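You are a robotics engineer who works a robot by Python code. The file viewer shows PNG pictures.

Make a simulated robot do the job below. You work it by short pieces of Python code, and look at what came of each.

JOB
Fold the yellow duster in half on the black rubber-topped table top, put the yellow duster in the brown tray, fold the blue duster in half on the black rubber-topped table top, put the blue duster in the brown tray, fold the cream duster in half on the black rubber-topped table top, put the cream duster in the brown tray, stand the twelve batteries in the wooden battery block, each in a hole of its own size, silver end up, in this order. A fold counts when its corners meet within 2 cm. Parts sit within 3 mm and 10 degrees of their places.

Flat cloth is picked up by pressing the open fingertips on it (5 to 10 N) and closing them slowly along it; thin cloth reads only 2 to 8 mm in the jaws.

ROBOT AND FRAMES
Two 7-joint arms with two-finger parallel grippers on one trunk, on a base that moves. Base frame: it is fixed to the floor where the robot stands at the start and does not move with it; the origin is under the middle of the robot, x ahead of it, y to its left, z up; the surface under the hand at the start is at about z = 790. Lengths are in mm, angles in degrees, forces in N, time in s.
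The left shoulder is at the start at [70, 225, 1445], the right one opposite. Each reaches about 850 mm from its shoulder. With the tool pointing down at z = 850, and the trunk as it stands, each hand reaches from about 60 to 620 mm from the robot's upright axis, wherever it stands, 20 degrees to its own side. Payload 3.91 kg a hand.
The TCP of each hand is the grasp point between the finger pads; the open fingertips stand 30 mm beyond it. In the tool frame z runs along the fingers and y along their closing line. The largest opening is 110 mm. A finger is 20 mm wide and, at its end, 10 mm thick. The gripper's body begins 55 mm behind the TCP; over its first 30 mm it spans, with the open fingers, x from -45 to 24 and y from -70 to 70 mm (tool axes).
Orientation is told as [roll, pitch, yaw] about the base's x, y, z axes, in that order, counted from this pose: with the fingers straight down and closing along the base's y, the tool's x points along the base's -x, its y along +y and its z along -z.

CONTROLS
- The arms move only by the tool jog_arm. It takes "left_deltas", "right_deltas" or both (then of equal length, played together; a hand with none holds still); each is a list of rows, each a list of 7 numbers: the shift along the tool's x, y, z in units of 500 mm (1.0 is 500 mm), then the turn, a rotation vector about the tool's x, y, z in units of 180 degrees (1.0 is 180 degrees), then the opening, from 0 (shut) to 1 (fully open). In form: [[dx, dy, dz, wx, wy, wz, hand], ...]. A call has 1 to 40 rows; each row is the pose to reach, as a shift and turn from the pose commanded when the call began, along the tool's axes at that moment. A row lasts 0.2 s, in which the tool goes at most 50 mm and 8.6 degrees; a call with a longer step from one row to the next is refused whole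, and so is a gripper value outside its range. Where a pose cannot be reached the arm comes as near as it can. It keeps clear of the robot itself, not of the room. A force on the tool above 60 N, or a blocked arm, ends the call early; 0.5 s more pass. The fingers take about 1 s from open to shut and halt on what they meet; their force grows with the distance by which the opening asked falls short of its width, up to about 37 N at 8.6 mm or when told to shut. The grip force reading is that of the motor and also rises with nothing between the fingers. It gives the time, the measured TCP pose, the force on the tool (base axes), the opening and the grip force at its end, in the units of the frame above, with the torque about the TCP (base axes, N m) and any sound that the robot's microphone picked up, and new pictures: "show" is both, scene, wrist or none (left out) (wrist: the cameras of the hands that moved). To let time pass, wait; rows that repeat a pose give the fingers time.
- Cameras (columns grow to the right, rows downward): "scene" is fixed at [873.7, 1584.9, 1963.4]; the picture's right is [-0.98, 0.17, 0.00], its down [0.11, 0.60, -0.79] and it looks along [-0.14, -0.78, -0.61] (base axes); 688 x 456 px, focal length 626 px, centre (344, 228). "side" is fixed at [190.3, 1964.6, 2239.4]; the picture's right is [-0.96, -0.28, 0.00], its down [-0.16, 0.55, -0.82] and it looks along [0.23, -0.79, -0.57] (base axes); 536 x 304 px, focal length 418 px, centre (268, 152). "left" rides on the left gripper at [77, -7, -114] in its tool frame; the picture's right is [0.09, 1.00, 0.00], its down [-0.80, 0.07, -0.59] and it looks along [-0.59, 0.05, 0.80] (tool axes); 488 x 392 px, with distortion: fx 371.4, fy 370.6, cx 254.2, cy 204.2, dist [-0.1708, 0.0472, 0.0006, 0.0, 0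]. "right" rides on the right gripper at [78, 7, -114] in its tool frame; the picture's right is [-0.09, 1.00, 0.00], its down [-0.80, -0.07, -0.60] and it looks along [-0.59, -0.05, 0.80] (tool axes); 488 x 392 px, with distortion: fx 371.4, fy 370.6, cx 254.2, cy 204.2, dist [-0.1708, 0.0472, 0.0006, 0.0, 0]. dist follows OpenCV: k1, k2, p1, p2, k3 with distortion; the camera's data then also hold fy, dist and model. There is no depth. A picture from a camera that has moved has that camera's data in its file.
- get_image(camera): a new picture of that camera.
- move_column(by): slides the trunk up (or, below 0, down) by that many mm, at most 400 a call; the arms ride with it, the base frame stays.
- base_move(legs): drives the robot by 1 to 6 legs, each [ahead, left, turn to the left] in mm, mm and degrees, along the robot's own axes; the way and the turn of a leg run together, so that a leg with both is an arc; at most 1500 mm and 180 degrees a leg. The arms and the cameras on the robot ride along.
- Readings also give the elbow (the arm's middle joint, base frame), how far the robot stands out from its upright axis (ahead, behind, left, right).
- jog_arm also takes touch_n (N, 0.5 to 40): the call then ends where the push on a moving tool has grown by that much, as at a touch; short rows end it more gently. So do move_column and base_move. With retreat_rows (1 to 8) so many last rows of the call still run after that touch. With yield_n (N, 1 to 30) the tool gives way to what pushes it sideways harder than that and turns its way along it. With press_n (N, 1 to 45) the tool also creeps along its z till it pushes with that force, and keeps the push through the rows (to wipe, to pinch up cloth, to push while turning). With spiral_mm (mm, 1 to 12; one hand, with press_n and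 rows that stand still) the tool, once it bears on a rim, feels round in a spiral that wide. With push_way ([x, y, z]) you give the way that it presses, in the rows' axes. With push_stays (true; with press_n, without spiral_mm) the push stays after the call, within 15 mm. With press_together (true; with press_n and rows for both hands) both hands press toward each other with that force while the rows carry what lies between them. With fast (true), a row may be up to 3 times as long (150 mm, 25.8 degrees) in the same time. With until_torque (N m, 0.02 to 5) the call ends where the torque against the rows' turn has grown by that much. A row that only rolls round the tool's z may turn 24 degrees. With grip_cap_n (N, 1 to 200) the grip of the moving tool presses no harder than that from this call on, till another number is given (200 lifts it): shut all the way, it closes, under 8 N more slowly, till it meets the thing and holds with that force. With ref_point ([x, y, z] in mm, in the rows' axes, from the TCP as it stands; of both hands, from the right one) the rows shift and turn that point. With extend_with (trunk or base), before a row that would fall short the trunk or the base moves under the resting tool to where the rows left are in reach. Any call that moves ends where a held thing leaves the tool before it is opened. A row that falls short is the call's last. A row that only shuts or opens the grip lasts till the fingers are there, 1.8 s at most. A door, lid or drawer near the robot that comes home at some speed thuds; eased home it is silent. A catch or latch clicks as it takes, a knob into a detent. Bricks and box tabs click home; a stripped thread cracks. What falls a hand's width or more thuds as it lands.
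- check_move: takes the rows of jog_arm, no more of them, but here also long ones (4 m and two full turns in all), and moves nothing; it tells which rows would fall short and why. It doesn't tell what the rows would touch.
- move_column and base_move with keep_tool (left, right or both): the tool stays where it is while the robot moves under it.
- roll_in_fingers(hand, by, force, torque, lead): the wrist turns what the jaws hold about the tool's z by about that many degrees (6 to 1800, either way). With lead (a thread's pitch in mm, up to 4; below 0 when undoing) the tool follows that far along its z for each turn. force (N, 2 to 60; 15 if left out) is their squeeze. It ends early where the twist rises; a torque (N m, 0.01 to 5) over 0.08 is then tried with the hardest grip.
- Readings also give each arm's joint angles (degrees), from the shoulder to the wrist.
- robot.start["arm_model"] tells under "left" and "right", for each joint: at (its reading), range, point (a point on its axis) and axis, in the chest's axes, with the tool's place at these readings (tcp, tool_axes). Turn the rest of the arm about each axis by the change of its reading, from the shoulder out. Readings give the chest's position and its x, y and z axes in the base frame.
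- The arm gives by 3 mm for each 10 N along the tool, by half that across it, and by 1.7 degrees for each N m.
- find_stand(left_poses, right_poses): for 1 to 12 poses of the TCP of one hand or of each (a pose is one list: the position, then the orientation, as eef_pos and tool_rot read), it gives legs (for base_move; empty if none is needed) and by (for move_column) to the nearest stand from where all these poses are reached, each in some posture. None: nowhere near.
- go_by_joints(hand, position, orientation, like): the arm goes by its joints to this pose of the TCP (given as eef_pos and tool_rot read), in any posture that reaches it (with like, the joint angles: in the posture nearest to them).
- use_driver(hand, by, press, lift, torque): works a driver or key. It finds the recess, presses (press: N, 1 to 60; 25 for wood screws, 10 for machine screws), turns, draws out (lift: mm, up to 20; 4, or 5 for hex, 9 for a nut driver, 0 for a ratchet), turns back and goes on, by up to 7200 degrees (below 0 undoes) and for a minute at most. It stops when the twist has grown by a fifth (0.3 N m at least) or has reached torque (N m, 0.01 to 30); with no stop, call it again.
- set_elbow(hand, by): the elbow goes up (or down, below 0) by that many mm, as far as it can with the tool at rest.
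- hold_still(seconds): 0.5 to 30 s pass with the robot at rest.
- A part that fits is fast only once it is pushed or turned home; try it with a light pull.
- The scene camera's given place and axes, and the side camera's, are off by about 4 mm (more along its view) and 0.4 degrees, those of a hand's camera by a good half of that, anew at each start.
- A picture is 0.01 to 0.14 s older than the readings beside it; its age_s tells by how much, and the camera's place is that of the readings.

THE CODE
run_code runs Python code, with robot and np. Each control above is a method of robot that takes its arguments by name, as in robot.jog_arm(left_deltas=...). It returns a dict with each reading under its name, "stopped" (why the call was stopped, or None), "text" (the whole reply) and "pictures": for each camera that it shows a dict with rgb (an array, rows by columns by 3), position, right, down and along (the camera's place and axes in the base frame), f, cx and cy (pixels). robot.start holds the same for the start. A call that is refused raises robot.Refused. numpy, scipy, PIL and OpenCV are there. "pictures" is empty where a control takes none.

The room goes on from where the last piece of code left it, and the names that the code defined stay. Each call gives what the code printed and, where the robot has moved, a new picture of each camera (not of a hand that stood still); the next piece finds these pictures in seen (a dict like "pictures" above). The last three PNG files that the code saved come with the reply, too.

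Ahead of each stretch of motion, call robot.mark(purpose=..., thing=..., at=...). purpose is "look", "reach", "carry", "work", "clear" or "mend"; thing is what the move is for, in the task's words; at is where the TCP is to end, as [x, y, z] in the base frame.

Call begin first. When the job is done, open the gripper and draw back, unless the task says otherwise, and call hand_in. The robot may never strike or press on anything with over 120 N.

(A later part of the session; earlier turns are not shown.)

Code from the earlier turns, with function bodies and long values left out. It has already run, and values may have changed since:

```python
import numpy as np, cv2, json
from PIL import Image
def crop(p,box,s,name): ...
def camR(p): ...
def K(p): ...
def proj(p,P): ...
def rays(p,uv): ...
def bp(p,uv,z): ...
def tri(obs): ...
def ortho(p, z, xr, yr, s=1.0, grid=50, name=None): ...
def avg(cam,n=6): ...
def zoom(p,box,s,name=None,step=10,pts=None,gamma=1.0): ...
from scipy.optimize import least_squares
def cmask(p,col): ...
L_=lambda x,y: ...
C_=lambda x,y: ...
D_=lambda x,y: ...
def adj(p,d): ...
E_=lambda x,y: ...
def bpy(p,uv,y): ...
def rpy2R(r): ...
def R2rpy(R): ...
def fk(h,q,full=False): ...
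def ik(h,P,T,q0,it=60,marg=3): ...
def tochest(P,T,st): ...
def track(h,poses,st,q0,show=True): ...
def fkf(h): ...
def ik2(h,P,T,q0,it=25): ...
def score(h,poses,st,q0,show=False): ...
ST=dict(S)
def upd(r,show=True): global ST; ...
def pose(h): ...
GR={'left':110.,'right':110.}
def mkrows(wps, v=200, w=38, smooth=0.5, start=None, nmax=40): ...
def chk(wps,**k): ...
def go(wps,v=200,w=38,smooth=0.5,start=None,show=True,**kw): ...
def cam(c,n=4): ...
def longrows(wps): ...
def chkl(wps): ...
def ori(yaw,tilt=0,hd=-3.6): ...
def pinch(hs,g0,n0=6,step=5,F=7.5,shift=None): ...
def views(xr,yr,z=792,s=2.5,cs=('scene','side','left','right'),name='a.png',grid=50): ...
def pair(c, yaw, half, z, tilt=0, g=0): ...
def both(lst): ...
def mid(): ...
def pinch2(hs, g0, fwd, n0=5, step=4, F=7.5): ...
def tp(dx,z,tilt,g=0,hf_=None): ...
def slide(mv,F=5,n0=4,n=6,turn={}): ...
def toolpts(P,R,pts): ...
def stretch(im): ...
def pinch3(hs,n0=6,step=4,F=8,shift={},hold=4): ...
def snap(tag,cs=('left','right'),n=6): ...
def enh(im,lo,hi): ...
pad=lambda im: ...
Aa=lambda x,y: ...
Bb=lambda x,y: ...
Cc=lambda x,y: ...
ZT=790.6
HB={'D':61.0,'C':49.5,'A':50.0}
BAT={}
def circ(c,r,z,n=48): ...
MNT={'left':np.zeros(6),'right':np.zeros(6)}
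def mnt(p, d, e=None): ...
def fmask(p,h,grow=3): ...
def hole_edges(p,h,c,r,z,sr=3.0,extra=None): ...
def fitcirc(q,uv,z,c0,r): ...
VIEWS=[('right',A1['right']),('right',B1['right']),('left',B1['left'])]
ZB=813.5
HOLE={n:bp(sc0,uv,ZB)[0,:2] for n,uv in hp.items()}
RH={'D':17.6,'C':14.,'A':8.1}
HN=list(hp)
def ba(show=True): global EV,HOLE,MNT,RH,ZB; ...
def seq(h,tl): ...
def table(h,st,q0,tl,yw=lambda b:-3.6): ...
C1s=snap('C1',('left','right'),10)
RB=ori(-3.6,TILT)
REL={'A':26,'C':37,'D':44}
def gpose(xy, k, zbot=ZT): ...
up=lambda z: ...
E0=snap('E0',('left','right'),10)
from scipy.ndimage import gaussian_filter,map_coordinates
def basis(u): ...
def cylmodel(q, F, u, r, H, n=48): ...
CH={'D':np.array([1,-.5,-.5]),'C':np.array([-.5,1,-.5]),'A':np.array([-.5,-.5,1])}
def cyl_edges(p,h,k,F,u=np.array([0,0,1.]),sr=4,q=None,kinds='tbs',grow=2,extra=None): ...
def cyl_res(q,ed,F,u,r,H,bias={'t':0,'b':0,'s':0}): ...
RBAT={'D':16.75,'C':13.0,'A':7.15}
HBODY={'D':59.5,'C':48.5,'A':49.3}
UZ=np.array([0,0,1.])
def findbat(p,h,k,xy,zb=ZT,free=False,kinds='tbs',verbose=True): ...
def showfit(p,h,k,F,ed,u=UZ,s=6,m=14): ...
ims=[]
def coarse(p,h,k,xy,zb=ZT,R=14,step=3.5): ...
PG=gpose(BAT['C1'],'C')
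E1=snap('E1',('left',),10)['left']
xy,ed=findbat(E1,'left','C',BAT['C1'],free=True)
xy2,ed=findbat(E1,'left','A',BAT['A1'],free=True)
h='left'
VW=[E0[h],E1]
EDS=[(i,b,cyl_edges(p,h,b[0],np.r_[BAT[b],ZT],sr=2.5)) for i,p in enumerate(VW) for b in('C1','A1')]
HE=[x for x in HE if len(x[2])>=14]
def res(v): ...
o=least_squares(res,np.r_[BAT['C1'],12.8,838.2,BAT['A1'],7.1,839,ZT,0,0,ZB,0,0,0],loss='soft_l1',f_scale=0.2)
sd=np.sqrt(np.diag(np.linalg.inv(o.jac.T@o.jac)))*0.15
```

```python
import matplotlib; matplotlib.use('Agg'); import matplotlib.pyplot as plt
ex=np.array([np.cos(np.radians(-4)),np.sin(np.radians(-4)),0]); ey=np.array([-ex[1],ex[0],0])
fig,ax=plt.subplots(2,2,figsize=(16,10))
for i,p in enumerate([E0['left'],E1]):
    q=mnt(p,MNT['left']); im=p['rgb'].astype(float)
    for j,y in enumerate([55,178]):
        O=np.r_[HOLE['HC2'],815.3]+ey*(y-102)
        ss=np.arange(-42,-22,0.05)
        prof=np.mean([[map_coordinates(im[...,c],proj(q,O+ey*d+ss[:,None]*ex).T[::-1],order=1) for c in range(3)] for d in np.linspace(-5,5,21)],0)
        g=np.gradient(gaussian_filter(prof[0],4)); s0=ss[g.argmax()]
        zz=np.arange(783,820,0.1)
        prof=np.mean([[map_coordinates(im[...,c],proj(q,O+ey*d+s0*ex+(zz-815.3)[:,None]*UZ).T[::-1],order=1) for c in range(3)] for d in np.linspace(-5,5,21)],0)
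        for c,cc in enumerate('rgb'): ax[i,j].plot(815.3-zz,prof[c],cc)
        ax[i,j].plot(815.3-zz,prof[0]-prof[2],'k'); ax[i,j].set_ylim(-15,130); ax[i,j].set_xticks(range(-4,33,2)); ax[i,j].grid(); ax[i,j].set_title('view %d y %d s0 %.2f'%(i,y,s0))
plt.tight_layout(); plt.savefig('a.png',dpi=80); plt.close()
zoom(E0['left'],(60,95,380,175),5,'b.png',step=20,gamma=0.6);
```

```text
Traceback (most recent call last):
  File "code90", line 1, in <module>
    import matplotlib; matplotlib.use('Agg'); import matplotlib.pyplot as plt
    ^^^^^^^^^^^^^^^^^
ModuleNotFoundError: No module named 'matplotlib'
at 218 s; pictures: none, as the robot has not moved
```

```python
ex=np.array([np.cos(np.radians(-4)),np.sin(np.radians(-4)),0]); ey=np.array([-ex[1],ex[0],0])
np.set_printoptions(linewidth=220,suppress=True)
ims=[]
for i,p in enumerate([E0['left'],E1]):
    q=mnt(p,MNT['left']); im=p['rgb'].astype(float)
    for j,y in enumerate([30,60,178]):
        O=np.r_[HOLE['HC2'],815.3]+ey*(y-102)
        ss=np.arange(-42,-22,0.05)
        prof=np.mean([[map_coordinates(im[...,c],proj(q,O+ey*d+ss[:,None]*ex).T[::-1],order=1) for c in range(3)] for d in np.linspace(-5,5,21)],0)
        g=np.gradient(gaussian_filter(prof[0],4)); s0=ss[g.argmax()]
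        hh=np.arange(13,31,1.0)
        prof=np.mean([[map_coordinates(im[...,c],proj(q,O+ey*d+s0*ex-hh[:,None]*UZ).T[::-1],order=1) for c in range(3)] for d in np.linspace(-5,5,21)],0)
        print(i,y,'s0',round(s0,2)); print('  h  ',hh.astype(int)); print('  R  ',prof[0].round().astype(int)); print('  R-B',(prof[0]-prof[2]).round().astype(int))
zoom(E0['left'],(60,95,380,175),5,'b.png',step=20,gamma=0.6);
```

```text
0 30 s0 -31.35
  h   [13 14 15 16 17 18 19 20 21 22 23 24 25 26 27 28 29 30]
  R   [70 69 69 68 68 72 64 58 57 57 56 54 48 37 30 30 31 33]
  R-B [29 30 29 29 30 30 29 27 27 26 26 24 18  9  2 -2 -3 -3]
0 60 s0 -31.6
  h   [13 14 15 16 17 18 19 20 21 22 23 24 25 26 27 28 29 30]
  R   [70 69 69 67 69 76 65 60 59 59 59 56 52 44 40 41 42 44]
  R-B [31 31 30 30 30 30 30 29 28 28 27 24 18  9  1 -2 -3 -3]
0 178 s0 -32.05
  h   [13 14 15 16 17 18 19 20 21 22 23 24 25 26 27 28 29 30]
  R   [ 82  82  82  81  88 102  89  80  78  78  77  76  67  51  45  45  46  48]
  R-B [28 33 37 38 39 40 39 38 37 37 36 32 23 11  2 -2 -3 -4]
1 30 s0 -31.4
  h   [13 14 15 16 17 18 19 20 21 22 23 24 25 26 27 28 29 30]
  R   [80 79 78 76 73 70 69 67 67 63 63 62 57 43 38 39 40 44]
  R-B [33 33 32 31 30 29 30 30 30 30 29 28 22 10  0 -3 -3 -3]
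1 60 s0 -31.7
  h   [13 14 15 16 17 18 19 20 21 22 23 24 25 26 27 28 29 30]
  R   [74 72 72 71 71 80 69 66 64 62 61 60 54 45 42 44 48 53]
  R-B [30 30 30 30 30 31 31 30 30 29 29 26 19  7  0 -3 -3 -3]
1 178 s0 -22.6
  h   [13 14 15 16 17 18 19 20 21 22 23 24 25 26 27 28 29 30]
  R   [77 77 77 77 77 77 77 77 77 77 78 77 77 77 78 79 78 78]
  R-B [-13 -13 -13 -13 -12 -13 -13 -13 -13 -13 -13 -13 -13 -13 -13 -13 -13 -11]
at 218 s; pictures: b.png
```

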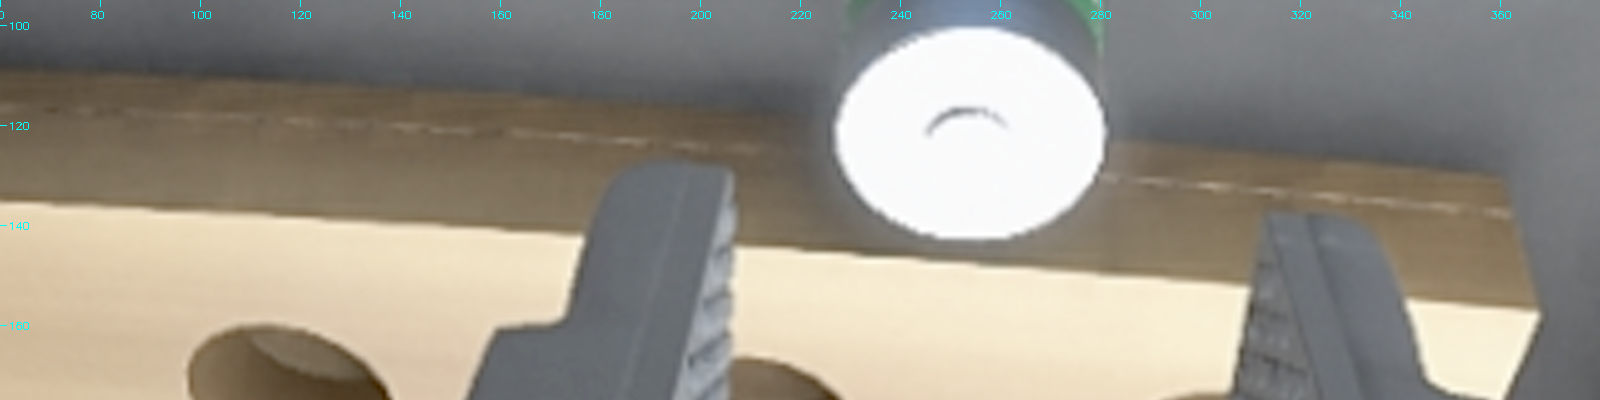

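```python
ZT=789.8; ZB=815.8; ZF=ZT+8
RH={'D':17.6,'C':13.8,'A':8.1}; RBAT.update(C=12.8,A=7.12,D=16.6); HBODY.update(C=47.9,A=48.2,D=59.0); HB.update(C=48.5,A=49,D=60)
HOLE0={n:HOLE[n].copy() for n in HN}
d=HOLE0['HD3']-HOLE0['HD1']; yb=np.arctan2(-d[0],d[1]); Rb2=lambda a:np.array([[np.cos(a),-np.sin(a)],[np.sin(a),np.cos(a)]])
G={n:(Rb2(yb).T@(HOLE0[n]-HOLE0['HC1']))*120/np.linalg.norm(d) for n in HN}; print(np.degrees(yb),{n:G[n].round(1).tolist() for n in HN})
def fitblock(views,h,B0,z=None,freez=False,verbose=True,nmin=12):
    z=ZB if z is None else z; B=np.array(B0,float)
    hp=lambda B,n:B[:2]+Rb2(np.radians(B[2]))@G[n]
    for sr in (3.0,2.0):
        HE=[(mnt(p,MNT[h]),n,hole_edges(p,h,hp(B,n),RH[n[1]],z,sr,p.get('extra'))) for p in views for n in HN]; HE=[x for x in HE if len(x[2])>=nmin]
        f=lambda v:np.concatenate([np.linalg.norm(bp(q,uv,v[4] if freez else z)[:,:2]-hp(v,n),axis=1)-RH[n[1]]-v[3] for q,n,uv in HE]+[[(v[4]-z)*0.01]])
        o=least_squares(f,np.r_[B,0,z],loss='soft_l1',f_scale=0.2); B=o.x[:3]
    if verbose: print(h,'block',o.x.round(2),'rms',o.fun.std().round(2),[(n,(fitcirc(q,uv,z,hp(B,n),RH[n[1]]+o.x[3])[0]-hp(B,n)).round(1).tolist()) for q,n,uv in HE])
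    return B
B0_=np.r_[HOLE0['HC1'],np.degrees(yb)]
BL=fitblock([E0['left']],'left',B0_); fitblock([E0['left']],'left',B0_,freez=True); fitblock([E1],'left',B0_); fitblock([E1],'left',B0_,freez=True)
BR=fitblock([C1s['right']],'right',B0_); fitblock([C1s['right']],'right',B0_,freez=True)
for hh,p in VIEWS: fitblock([p],hh,B0_,freez=True)
```

```text
-4.015069785314964 {'HD1': [59.9, -0.0], 'HD2': [60.0, 60.0], 'HD3': [59.9, 120.0], 'HC1': [0.0, 0.0], 'HC2': [-0.0, 60.0], 'HC3': [0.0, 120.0], 'HA1': [70.1, -96.8], 'HA2': [30.0, -96.9], 'HA3': [-10.1, -96.9], 'HA4': [70.1, -54.8], 'HA5': [30.1, -54.9], 'HA6': [-10.0, -54.9]}
left block [782.12  41.99  -3.73  -0.08 815.8 ] rms 0.2 [('HD2', [-0.1, -0.2]), ('HD3', [-0.2, -0.2]), ('HC1', [-0.0, 0.2]), ('HC2', [0.1, 0.3]), ('HC3', [-0.0, 0.0]), ('HA2', [0.2, -0.4]), ('HA5', [-0.0, -0.2]), ('HA6', [0.1, 0.1])]
left block [782.01  42.05  -3.73  -0.08 815.9 ] rms 0.2 [('HD2', [-0.0, -0.2]), ('HD3', [-0.1, -0.2]), ('HC1', [0.1, 0.2]), ('HC2', [0.2, 0.2]), ('HC3', [0.1, -0.0]), ('HA2', [0.4, -0.5]), ('HA5', [0.1, -0.2]), ('HA6', [0.2, 0.0])]
left block [782.01  42.03  -3.63  -0.08 815.8 ] rms 0.11 [('HC1', [0.0, 0.1]), ('HC2', [0.1, 0.2]), ('HC3', [0.2, -0.2]), ('HA6', [-0.0, -0.1])]
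left block [781.96  42.05  -3.62  -0.08 815.83] rms 0.12 [('HC1', [0.1, 0.0]), ('HC2', [0.1, 0.2]), ('HC3', [0.2, -0.2]), ('HA6', [0.0, -0.1])]
right block [781.86  42.63  -4.01  -0.18 815.8 ] rms 0.12 [('HD1', [0.0, 0.2]), ('HD2', [-0.0, -0.0]), ('HD3', [-0.1, -0.1]), ('HC1', [-0.0, 0.2]), ('HC2', [0.0, -0.1]), ('HC3', [0.1, -0.1])]
right block [781.8   42.79  -4.    -0.16 815.43] rms 0.09 [('HD1', [0.1, 0.0]), ('HD2', [0.0, -0.2]), ('HD3', [-0.0, -0.3]), ('HC1', [0.0, -0.0]), ('HC2', [0.1, -0.2]), ('HC3', [0.2, -0.3])]
right block [781.66  43.07  -4.01  -0.37 815.11] rms 0.12 [('HD1', [-0.5, 0.4]), ('HD2', [-0.5, 0.2]), ('HD3', [-0.6, 0.1]), ('HC2', [-0.4, 0.2]), ('HC3', [-0.4, 0.1]), ('HA3', [-0.4, 0.7]), ('HA6', [-0.3, 0.4])]
right block [782.24  42.55  -4.02  -0.16 815.42] rms 0.06 [('HC1', [-0.1, -0.3]), ('HA1', [-0.2, -0.1]), ('HA2', [-0.1, -0.1]), ('HA3', [-0.0, -0.1]), ('HA4', [-0.2, -0.1]), ('HA5', [-0.1, -0.1]), ('HA6', [-0.0, -0.2])]
left block [782.64  43.08  -4.     0.   815.17] rms 0.1 [('HD3', [-0.3, 0.3]), ('HC2', [-0.1, 0.5]), ('HC3', [-0.1, 0.3])]
at 218 s; pictures: none, as the robot has not moved
```

```python
BLK={'left':BL,'right':BR}
def hpos(B,n): return B[:2]+Rb2(np.radians(B[2]))@G[n]
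def still(h,g,n=1): 
    r=robot.jog_arm(**{h+'_deltas':[[0,0,0,0,0,0,g/110]]*n}); GR[h]=g; return upd(r)
robot.mark(purpose="reach",thing="green battery",at=ST['left_eef_pos'])
r=robot.jog_arm(left_deltas=[[0,0,0,0,0,0,g/110] for g in (32,26,20,15)]); GR['left']=15; upd(r)
E2=snap('E2',('left',),10)['left']
def fitheld(p,h,k,F0,u0=UZ,tilt=True,verbose=True,zfix=True,grow=1,bias={'t':-0.15,'b':-0.2,'s':0}):
    q=mnt(p,MNT[h]); v=np.r_[F0,u0[:2]/u0[2]]
    U=lambda v:np.r_[v[3:5],1]/np.linalg.norm(np.r_[v[3:5],1])
    for sr in (6,3,2.5):
        ed=cyl_edges(p,h,k,v[:3],U(v),sr=sr,grow=grow)
        o=least_squares(lambda v:np.r_[cyl_res(q,ed,v[:3],U(v),RBAT[k],HBODY[k],bias),(v[2]-F0[2])*(5 if zfix else 0.01),(v[3:5]-u0[:2]/u0[2])*(1 if tilt else 1e3)],v,loss='soft_l1',f_scale=0.2); v=o.x
    if verbose:
        ks=np.array([e[0] for e in ed]); f=o.fun[:len(ed)]
        print(k,'foot',v[:3].round(2),'lean deg',np.degrees(v[3:5]).round(2),'top',(v[:3]+U(v)*HBODY[k]).round(2),{c:(int((ks==c).sum()),round(float(np.median(f[ks==c])),2),round(float(f[ks==c].std()),2)) for c in 'tbs' if (ks==c).any()})
    return v[:3],U(v),ed
fitheld(E0['left'],'left','C',np.r_[720.5,129.8,ZT]); fitheld(E1,'left','C',np.r_[720.5,129.8,ZT])
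F,u,ed=fitheld(E2,'left','C',np.r_[720.5,129.8,ZT])
Image.fromarray(showfit(E2,'left','C',F,ed,u)).save('a.png')
```

```text
t 219.6 stopped: None base [341.5, 81.7, -3.6] chest [345.9, 84.5, 1383.5]
  left [715.6 130.2 848. ] [  0.2 -13.8  -3.7] F [-0.3  1.4  3.4] gap 24.4 grip 35.5 q [  57.   27. -107.   96.  -52.  -44.  149.]
  right [ 855.3 -309.9  898.4] [  0.  -14.1  -3.4] F [-1.2 -1.4 -0.4] gap 55.0 grip 0.0 q [ 13.  14.  16.  75. -49. -71.  32.]
  TEXT: ["left joints allow a turn about the tool's z of: [350.0, -190.0]"]
C foot [720.78 129.68 789.78] lean deg [-0.14  0.29] top [720.66 129.93 837.68] {'t': (48, -0.1, 0.1), 'b': (24, -0.03, 0.06), 's': (24, -0.05, 0.2)}
C foot [720.67 129.6  789.79] lean deg [-0.11  0.32] top [720.57 129.87 837.69] {'t': (36, -0.09, 0.12), 'b': (24, -0.01, 0.05), 's': (24, -0.02, 0.1)}
C foot [720.78 129.77 789.8 ] lean deg [-0.1   0.49] top [720.7  130.18 837.69] {'t': (17, -0.01, 0.13), 'b': (24, -0.02, 0.07), 's': (13, -0.03, 0.07)}
at 220 s; pictures: scene, left, side, a.png
```

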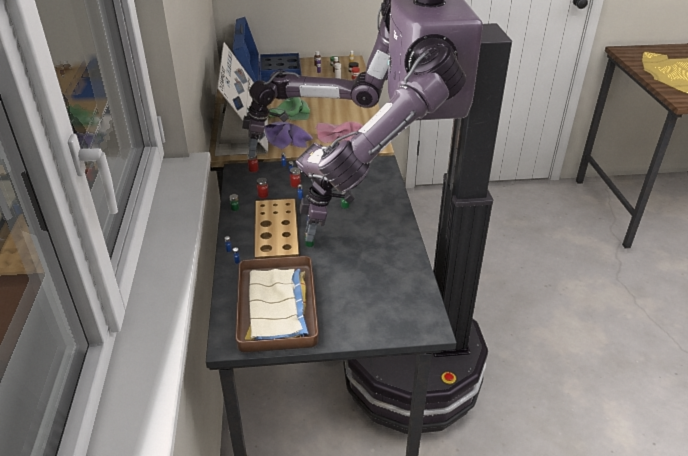

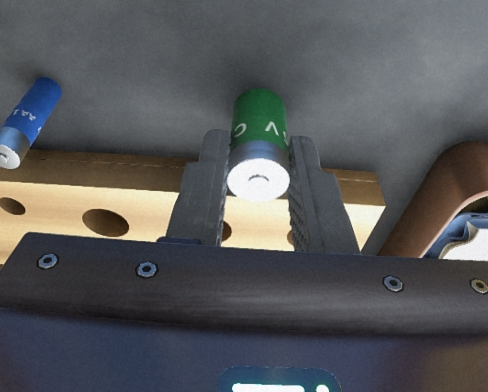

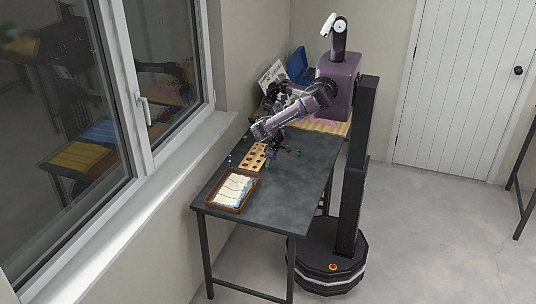

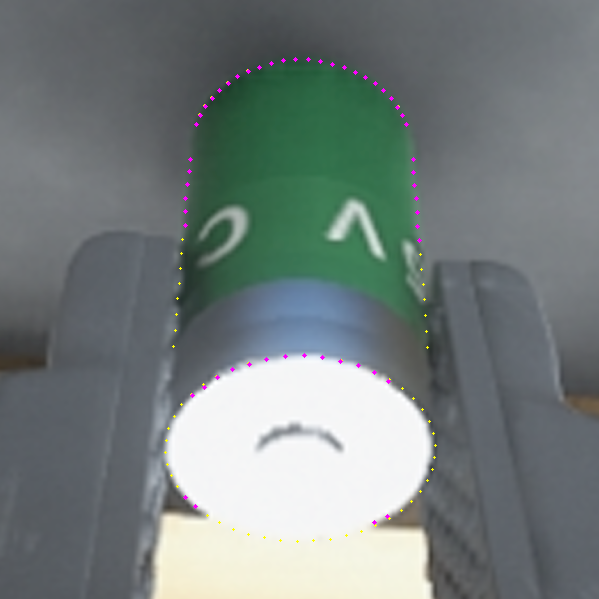

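```python
HELD={}
def sethold(h,k,F,u):
    P,R=pose(h); HELD[h]=(k,R.T@(F-P),R.T@u)
def heldnow(h):
    P,R=pose(h); k,f,u=HELD[h]; return k,P+R@f,R@u
def tcpfor(h,foot,R=None): return np.array(foot,float)-(RB if R is None else R)@HELD[h][1]
def cylmask(p,h,k,F,u=UZ,grow=2):
    q=mnt(p,MNT[h]); a,b=basis(u); t=np.linspace(0,2*np.pi,32)[:,None]; c=RBAT[k]*(a*np.cos(t)+b*np.sin(t))
    X=np.vstack([F+c,F+c+u*HBODY[k]]); m=np.zeros(p['rgb'].shape[:2],np.uint8)
    cc=(X-q['position'])@camR(q)
    if (cc[:,2]<20).any() or (np.hypot(cc[:,0],cc[:,1])/cc[:,2]).max()>1.2: return m
    cv2.fillConvexPoly(m,cv2.convexHull(np.round(proj(q,X)).astype(np.int32)),1)
    return cv2.dilate(m,np.ones((2*grow+1,2*grow+1),np.uint8))
DONE={}
def overhole(h,n,tag,name='a.png'):
    p=snap(tag,(h,),10)[h]; k,F0,u0=heldnow(h); q=mnt(p,MNT[h])
    F,u,ed=fitheld(p,h,k,F0,u0); print('   foot moved in hand',(F-F0).round(2))
    m=cylmask(p,h,k,F,u)
    for nn in DONE: m|=cylmask(p,h,nn[1],np.r_[hpos(BLK[h],nn),ZF],grow=4)
    p['extra']=m
    B=fitblock([p],h,BLK[h]); c1=hpos(B,n)
    uv=hole_edges(p,h,c1,RH[k],ZB,2.0,m); c2,e,b=fitcirc(q,uv,ZB,c1,RH[k]-0.1) if len(uv)>6 else (c1,0,0)
    print('   hole by block',c1.round(2),'by own rim',c2.round(2),len(uv),'prior',hpos(BLK[h],n).round(2),' hole - foot',((c1+c2)/2-F[:2]).round(2))
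    im=showfit(p,h,k,F,ed,u,m=26); c=proj(q,[F])[0]
    im2=zoom(p,(c[0]-50,c[1]-50,c[0]+50,c[1]+50),6,step=0,pts=np.vstack([uv,proj(q,circ(F,RBAT[k],ZB,40))]),gamma=0.8)[:599,:599]
    Image.fromarray(np.hstack([im,im2])).save(name)
    sethold(h,k,F,u); return p,B,(c1+c2)/2,F,u
sethold('left','C',F,u); print(HELD)
P0=pose('left')[0]; PH=tcpfor('left',np.r_[hpos(BLK['left'],'HC3'),ZB+6])
W={'left':[(P0+up(44),RB,15),(PH+up(10),RB,15),(PH,RB,15)]}
r=chk(W,v=[110,140,60],smooth=0.4)
if 'every row' in r['text']:
    robot.mark(purpose="carry",thing="green battery",at=PH.round().tolist())
    r=go(W,v=[110,140,60],smooth=0.4); print(PH)
    E3,B,c,F,u=overhole('left','HC3','E3')
```

```text
{'left': ('C', array([ 8.83432555, -0.29950491, 57.76295874]), array([-0.23636253,  0.01186084, -0.97159255]))}
rows 8 check: every row is in reach
t 221.5 stopped: None base [341.5, 81.7, -3.6] chest [346.4, 84.8, 1384.3]
  left [784.8 162.8 880. ] [ -0.3 -14.2  -3.5] F [2.  0.2 1.1] gap 24.4 grip 35.3 q [  63.   32. -104.   94.  -53.  -36.  144.]
  right [ 855.3 -309.8  898.4] [  0.  -14.   -3.4] F [-1.6 -1.8  0.3] gap 55.0 grip 0.1 q [ 13.  14.  16.  74. -49. -71.  32.]
  TEXT: ["left joints allow a turn about the tool's z of: [340.0, -200.0]"]
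[784.5752466  162.38977259 879.98436878]
C foot [790.33 161.86 821.81] lean deg [-0.3  1.1] top [790.08 162.78 869.7 ] {'t': (29, -0.16, 0.11), 'b': (24, -0.04, 0.05), 's': (12, -0.12, 0.14)}
   foot moved in hand [-0.03  0.   -0.03]
left block [782.54  42.1   -3.84   0.05 815.8 ] rms 0.17 [('HD1', [0.2, -0.3]), ('HD2', [0.0, 0.0]), ('HC1', [-0.0, -0.0]), ('HC2', [-0.1, 0.2]), ('HC3', [-0.2, 0.1])]
   hole by block [790.61 161.84] by own rim [790.24 162.  ] 32 prior [789.95 161.75]  hole - foot [0.09 0.06]
at 222 s; pictures: scene, left, side, a.png
```

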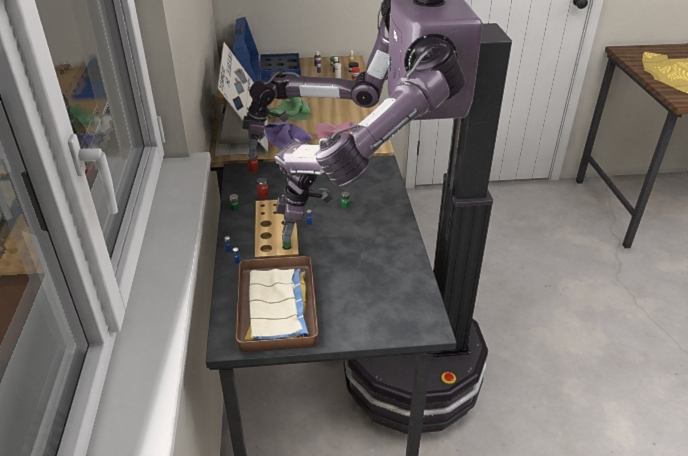

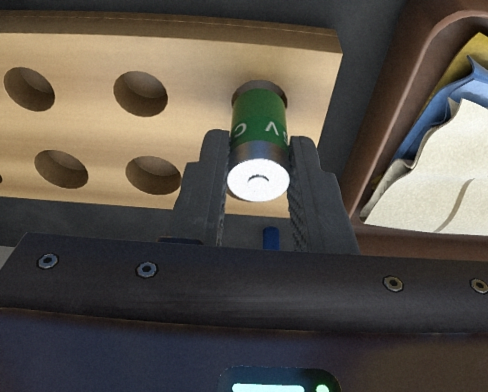

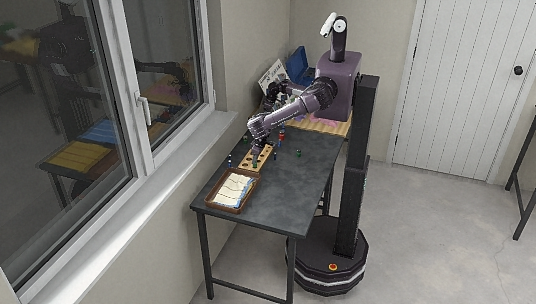

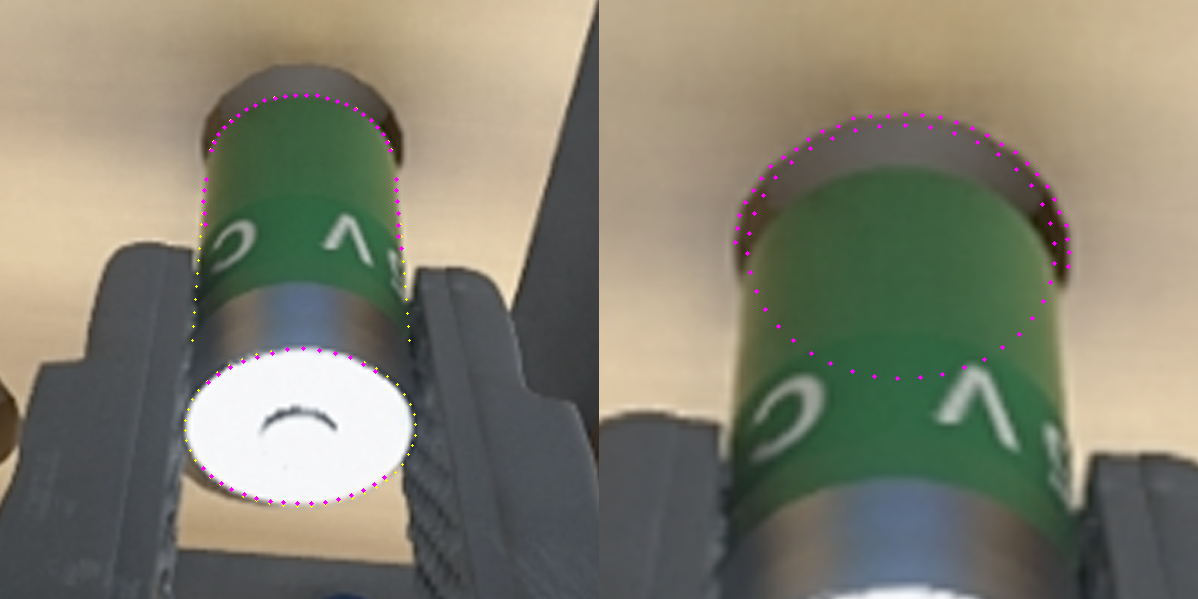

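```python
def insert(h,c,F,u,touch=8):
    P,R=pose(h); d=np.r_[c-F[:2]-u[:2]*6,0]; dz=ZF-0.4-F[2]
    if np.linalg.norm(d)<0.15: d*=0
    T=P+d+up(dz)
    r=go({h:[(P+d+up(-2),R,GR[h]),(T,R,GR[h])]},v=[14,25],smooth=0.2,touch_n=touch)
    k,F2,u2=heldnow(h); print('foot now',F2.round(2),'floor',ZF); return r
r=insert('left',c,F,u)
E4=snap('E4',('left',),6)['left']
```

```text
t 223.4 stopped: None base [341.5, 81.7, -3.6] chest [346.1, 84.9, 1384.4]
  left [784.7 163.1 856.1] [ -0.3 -14.2  -3.6] F [-0.9 -0.3  1.1] gap 24.4 grip 35.2 q [  61.   31. -105.   90.  -49.  -36.  140.]
  right [ 855.2 -309.7  898.5] [  0.  -14.1  -3.4] F [-0.3 -2.   0.4] gap 55.0 grip 0.1 q [ 13.  14.  16.  74. -49. -71.  32.]
  TEXT: ["left joints allow a turn about the tool's z of: [340.0, -190.0]"]
foot now [790.23 162.15 797.91] floor 797.8
at 223 s; pictures: scene, left, side
```

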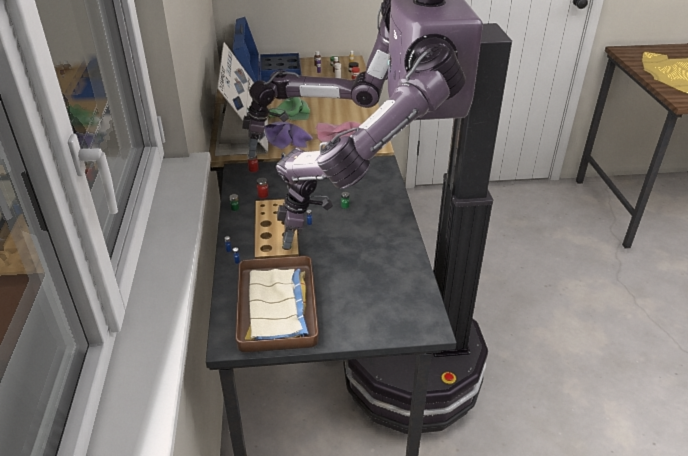

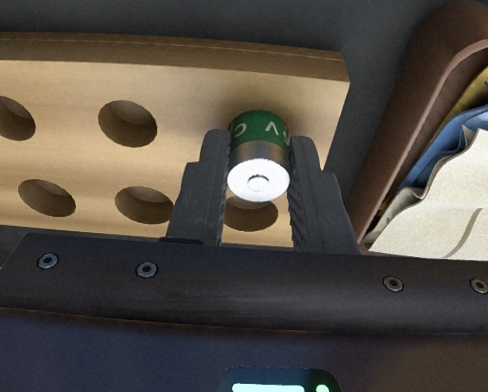

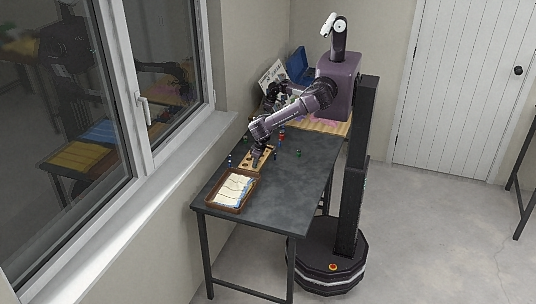

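```python
BLK['left']=B
xy,ed=findbat(E3,'left','A',coarse(E3,'left','A',BAT['A5']+[0,-5],R=8),kinds='bs'); print(xy)
BAT['A5']=xy
PH=gpose(BAT['A5'],'A')+up(38); P0=pose('left')[0]
W={'left':[(P0+up(42),RB,37),(PH+up(6),RB,30),(PH,RB,30)]}
g0=GR['left']; GR['left']=37; r=chk(W,v=[130,200,80],smooth=0.4); GR['left']=g0; print(PH)
p=cam('scene',6); zoom(p,(210,215,310,290),8,'a.png',step=10,pts=proj(p,[np.r_[BAT[b],z] for b in('A5','A6') for z in(ZT,ZT+49)]),gamma=0.8);
```

```text
A [922.68 175.13] {'b': (17, -0.01, 0.63), 's': (10, -1.11, 0.41)}
[922.67752708 175.12646882]
rows 8 check: every row is in reach
[918.04696966 175.4177988  885.70887179]
at 223 s; pictures: scene, side, a.png
```

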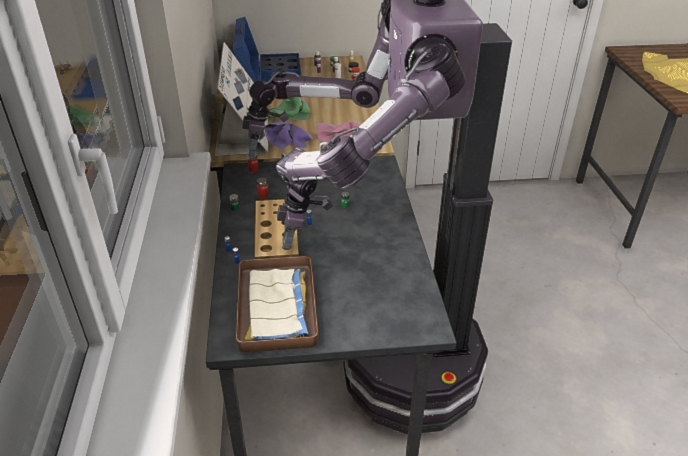

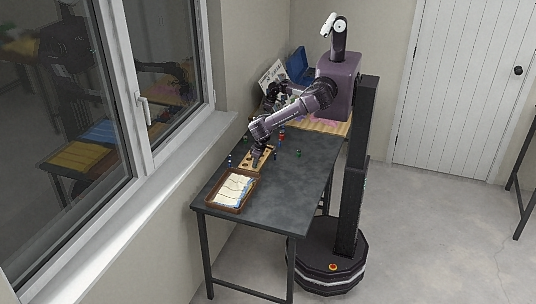

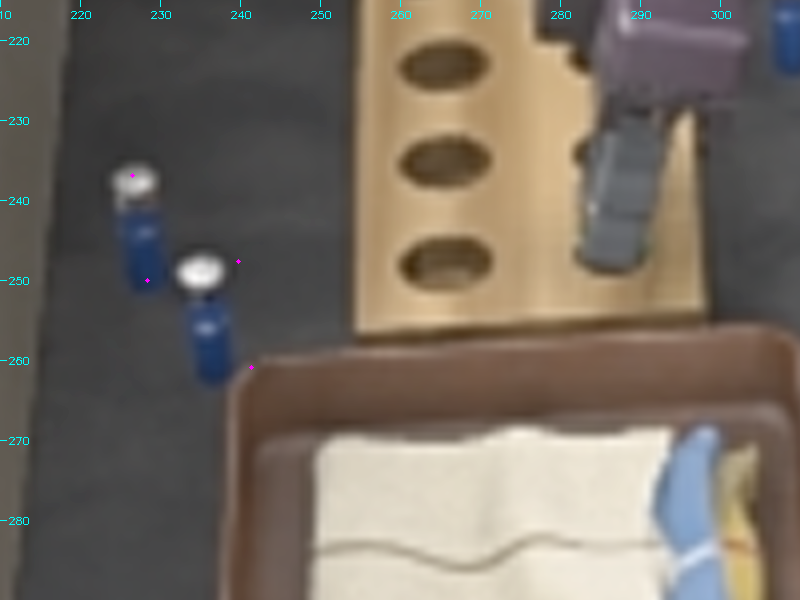

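```python
BAT['A5']=np.array([936.6,175.0])
NAME={'A':'blue battery','C':'green battery','D':'red battery'}
def release(h,n):
    k=HELD[h][0]; robot.mark(purpose="clear",thing=NAME[k],at=ST[h+'_eef_pos'])
    r=robot.jog_arm(**{h+'_deltas':[[0,0,0,0,0,0,REL[k]/110]]}); GR[h]=REL[k]; upd(r,False); DONE[n]=1
    print('released; gap',ST[h+'_finger_gap'],'t',ST['time_s'],r['stopped']); assert ST[h+'_finger_gap']>2*RBAT[k]+5
PH=gpose(BAT['A5'],'A')+up(38); P0=pose('left')[0]
W={'left':[(P0+up(42),RB,37),(PH+up(6),RB,30),(PH,RB,30)]}
release('left','HC3')
robot.mark(purpose="reach",thing="blue battery",at=PH.round().tolist())
r=go(W,v=[130,200,80],smooth=0.4); print(PH)
E5=snap('E5',('left',),10)['left']
ims=[]
for b in('A5','A6'):
    xy,ed=findbat(E5,'left','A',coarse(E5,'left','A',BAT[b],R=7)); F,u,ed=fitheld(E5,'left','A',np.r_[xy,ZT],tilt=False); BAT[b]=F[:2]; ims.append(showfit(E5,'left','A',F,ed))
Image.fromarray(np.hstack(ims)).save('a.png')
ortho(E5,828,(880,1000),(90,260),4,10,'b.png');
```

```text
released; gap 36.4 t 224.4 None
t 226.4 stopped: None base [341.5, 81.7, -3.6] chest [346.9, 84.8, 1384.0]
  left [932.5 175.7 886.2] [ -0.1 -13.9  -3.7] F [-2.5 -0.9 -1.4] gap 30.4 grip 0.0 q [  68.   21. -101.   61.  -52.  -18.  127.]
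  right [ 855.2 -309.8  898.5] [  0.  -14.1  -3.4] F [-0.1 -1.7 -1.1] gap 55.0 grip 0.2 q [ 13.  14.  16.  75. -49. -71.  32.]
  TEXT: ["left joints allow a turn about the tool's z of: [330.0, -180.0]"]
[931.96944258 175.29132998 885.70887179]
A [937.28 175.27] {'t': (48, -0.22, 0.15), 'b': (24, -0.19, 0.1), 's': (26, -0.07, 0.22)}
A foot [937.74 175.28 789.79] lean deg [-0.  0.] top [937.74 175.28 837.99] {'t': (48, -0.05, 0.1), 'b': (24, -0.06, 0.1), 's': (27, -0.03, 0.23)}
A [959.79 117.95] {'t': (28, 0.14, 0.35), 'b': (24, -0.12, 0.08), 's': (28, -0.01, 0.23)}
A foot [960.23 117.75 789.79] lean deg [-0.    0.01] top [960.23 117.75 837.99] {'t': (30, 0.1, 0.23), 'b': (24, -0.06, 0.07), 's': (28, -0.0, 0.21)}
at 226 s; pictures: scene, left, side, a.png, b.png
```

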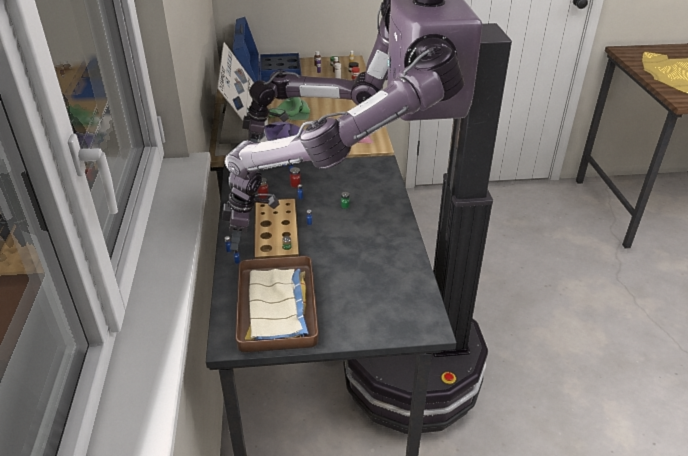

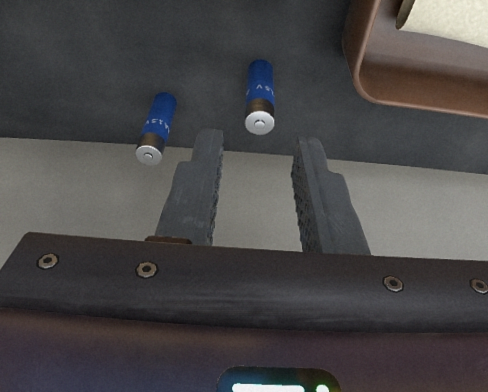

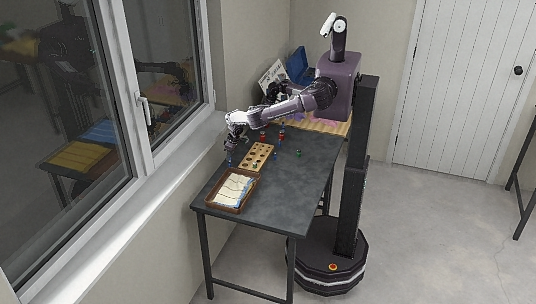

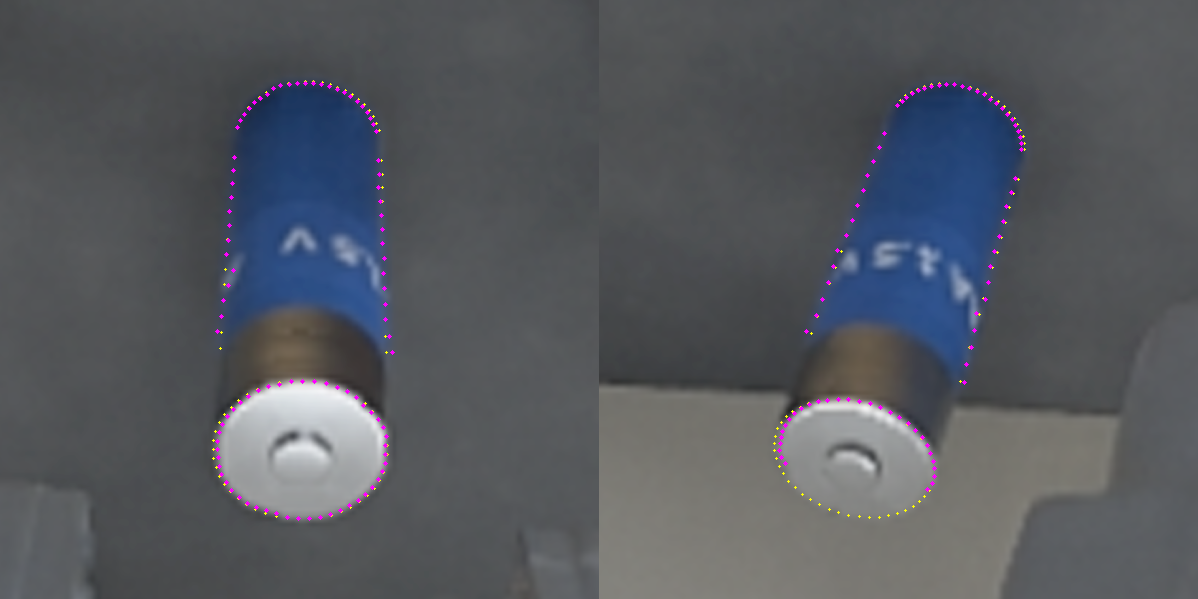

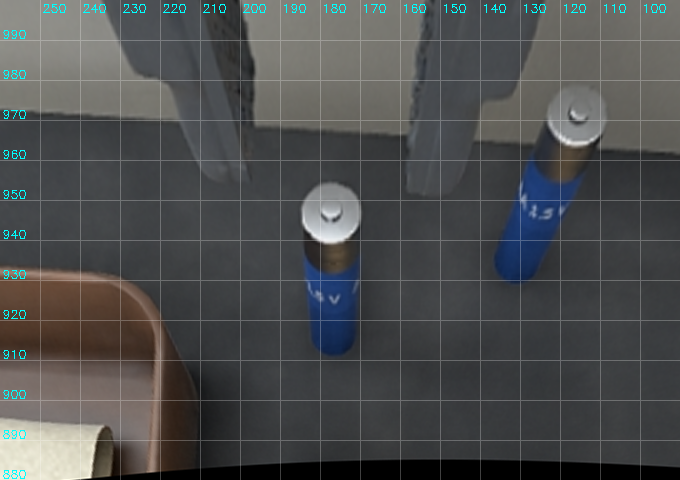

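```python
NARROW={'A':26,'C':38,'D':46}; CLOSE={'A':(19,0),'C':(30,22,15),'D':(38,30,23)}
def pick(h,b,via=(),v=(),tag=None):
    k=b[0]; PG=gpose(BAT[b],k)
    W={h:list(via)+[(PG+up(24),RB,NARROW[k]+4),(PG,RB,NARROW[k])]}
    rows=mkrows(W,v=list(v)+[90,90],smooth=0.4); rr=rows[h+'_deltas']
    rr+=[rr[-1][:6]+[g/110] for g in CLOSE[k]]
    c=robot.check_move(**rows); assert 'every row' in c['text'],c['text']
    robot.mark(purpose="reach",thing=NAME[k],at=PG.round().tolist())
    r=robot.jog_arm(**rows); GR[h]=CLOSE[k][-1]; upd(r); print('aim',PG.round(1))
    p=snap('grip'+b,(h,),10)[h]; F,u,ed=fitheld(p,h,k,np.r_[BAT[b],ZT]); sethold(h,k,F,u)
    print('  in hand',HELD[h][1].round(2)); Image.fromarray(showfit(p,h,k,F,ed,u)).save('g.png')
    assert abs(ST[h+'_finger_gap']-2*RBAT[k]+1.3)<2 and ST[h+'_grasp_force']>20 and np.abs(u[:2]).max()<0.04 and len(ed)>35
    return p
def carry(h,n,zc=None,mids=(),vv=220):
    k=HELD[h][0]; zc=ZB+16 if zc is None else zc; g=GR[h]
    P0=pose(h)[0]; F0=heldnow(h)[1]; PH=tcpfor(h,np.r_[hpos(BLK[h],n),ZB+6])
    W={h:[(P0+up(zc+2-F0[2]),RB,g)]+[(tcpfor(h,m),RB,g) for m in mids]+[(PH+up(zc-ZB-6),RB,g),(PH,RB,g)]}
    v=[130]+[vv]*(len(mids)+1)+[70]
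    c=robot.check_move(**mkrows(W,v=v,smooth=0.4)); assert 'every row' in c['text'],c['text']
    robot.mark(purpose="carry",thing=NAME[k],at=PH.round().tolist())
    r=go(W,v=v,smooth=0.4); print('aim',PH.round(1)); return overhole(h,n,'over'+n)
p=pick('left','A5')
p,B,c,F,u=carry('left','HA4',zc=ZB+20)
```

```text
t 228.8 stopped: None base [341.5, 81.7, -3.6] chest [346.9, 84.5, 1384.0]
  left [932.9 175.9 847.5] [  0.  -14.3  -3.2] F [ 1.  -1.1 -1.3] gap 12.9 grip 36.9 q [  64.   17. -102.   53.  -48.  -17.  124.]
  right [ 855.4 -309.9  898.3] [  0.  -14.1  -3.4] F [-0.4 -1.3 -0.1] gap 55.0 grip 0.0 q [ 13.  14.  16.  75. -49. -71.  32.]
  TEXT: ["left joints allow a turn about the tool's z of: [330.0, -170.0]"]
aim [933.1 175.6 847.7]
A foot [937.5  175.78 789.8 ] lean deg [ 0.04 -0.08] top [937.54 175.72 838.  ] {'t': (13, 0.03, 0.07), 'b': (24, 0.0, 0.05), 's': (11, -0.14, 0.04)}
  in hand [ 9.79  0.14 57.05]
t 231.8 stopped: None base [341.5, 81.7, -3.6] chest [346.6, 83.4, 1384.5]
  left [844.1 -17.8 880.3] [  0.1 -13.7  -3.6] F [-0.5 -0.8 -3.1] gap 12.9 grip 36.7 q [ 62.  -5. -98.  52. -59. -29. 142.]
  right [ 855.4 -310.1  898.2] [  0.  -14.1  -3.4] F [-1.5 -1.2 -0.9] gap 55.0 grip 0.0 q [ 13.  14.  15.  75. -49. -71.  32.]
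  TEXT: ["left joints allow a turn about the tool's z of: [350.0, -120.0]"]
aim [844.5 -17.2 879.5]
A foot [847.97 -17.76 822.55] lean deg [1.19 0.01] top [848.97 -17.75 870.74] {'t': (21, -0.01, 0.08), 'b': (24, -0.0, 0.07), 's': (11, -0.2, 0.06)}
   foot moved in hand [-0.14  0.06 -0.  ]
left block [782.44  41.92  -3.9    0.03 815.8 ] rms 0.13 [('HD1', [0.0, -0.1]), ('HD2', [-0.1, -0.2]), ('HA1', [0.0, -0.0]), ('HA2', [0.1, 0.1]), ('HA4', [-0.1, -0.1]), ('HA5', [0.1, 0.1])]
   hole by block [848.67 -17.56] by own rim [848.41 -17.64] 33 prior [848.83 -17.31]  hole - foot [0.58 0.16]
at 232 s; pictures: scene, left, side, g.png, a.png
```

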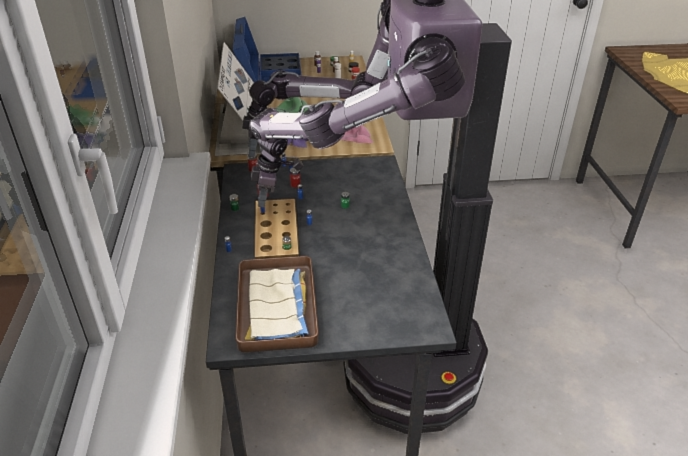

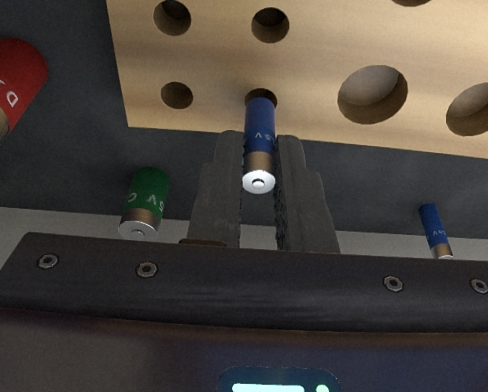

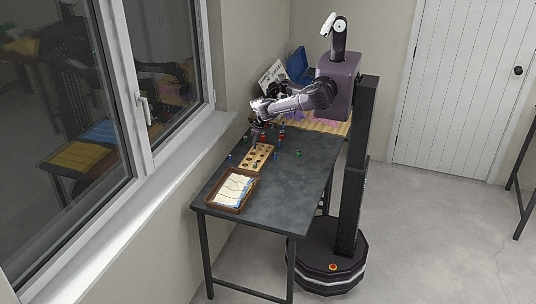

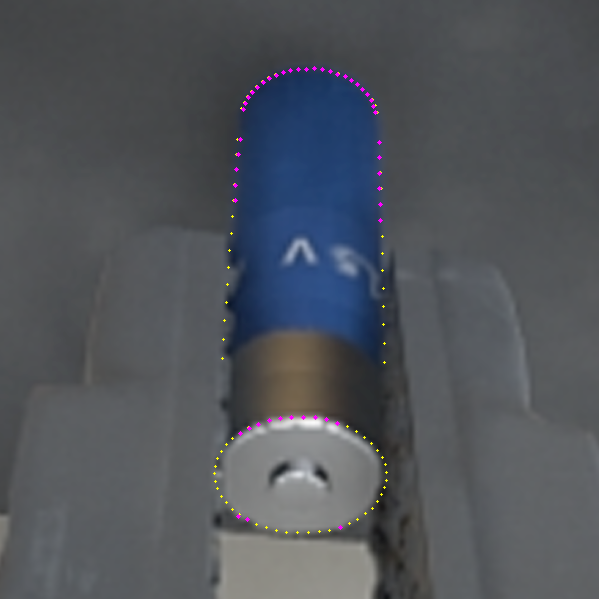

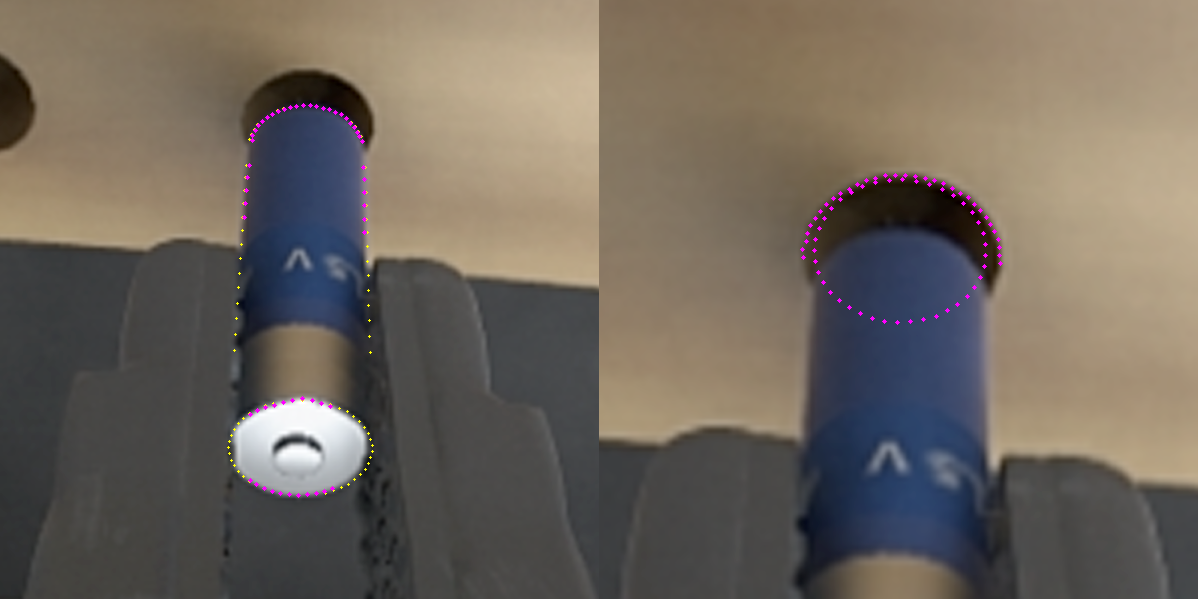

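```python
pA4=p; BLK['left']=B
r=insert('left',c,F,u)
xy,ed=findbat(pA4,'left','C',coarse(pA4,'left','C',BAT['C3']+[2,-7],R=8)); print(xy-BAT['C3']); BAT['C3']=xy
```

```text
t 233.6 stopped: None base [341.5, 81.7, -3.6] chest [346.4, 83.3, 1384.5]
  left [844.5 -17.7 855.4] [  0.1 -13.7  -3.6] F [-2.6  1.2  3. ] gap 12.9 grip 37.3 q [  60.   -7. -100.   46.  -55.  -28.  138.]
  right [ 855.2 -310.2  898.3] [  0.  -14.1  -3.4] F [-0.5 -1.  -0.5] gap 55.0 grip 0.0 q [ 13.  14.  15.  75. -49. -71.  32.]
  TEXT: ["left joints allow a turn about the tool's z of: [140.0, -120.0]"]
foot now [848.37 -17.66 797.65] floor 797.8
C [933.97 -93.8 ] {'t': (12, 0.56, 0.25), 'b': (24, -0.11, 0.05), 's': (26, 0.04, 0.23)}
[ 2.62211206 -5.94832245]
at 234 s; pictures: scene, left, side
```

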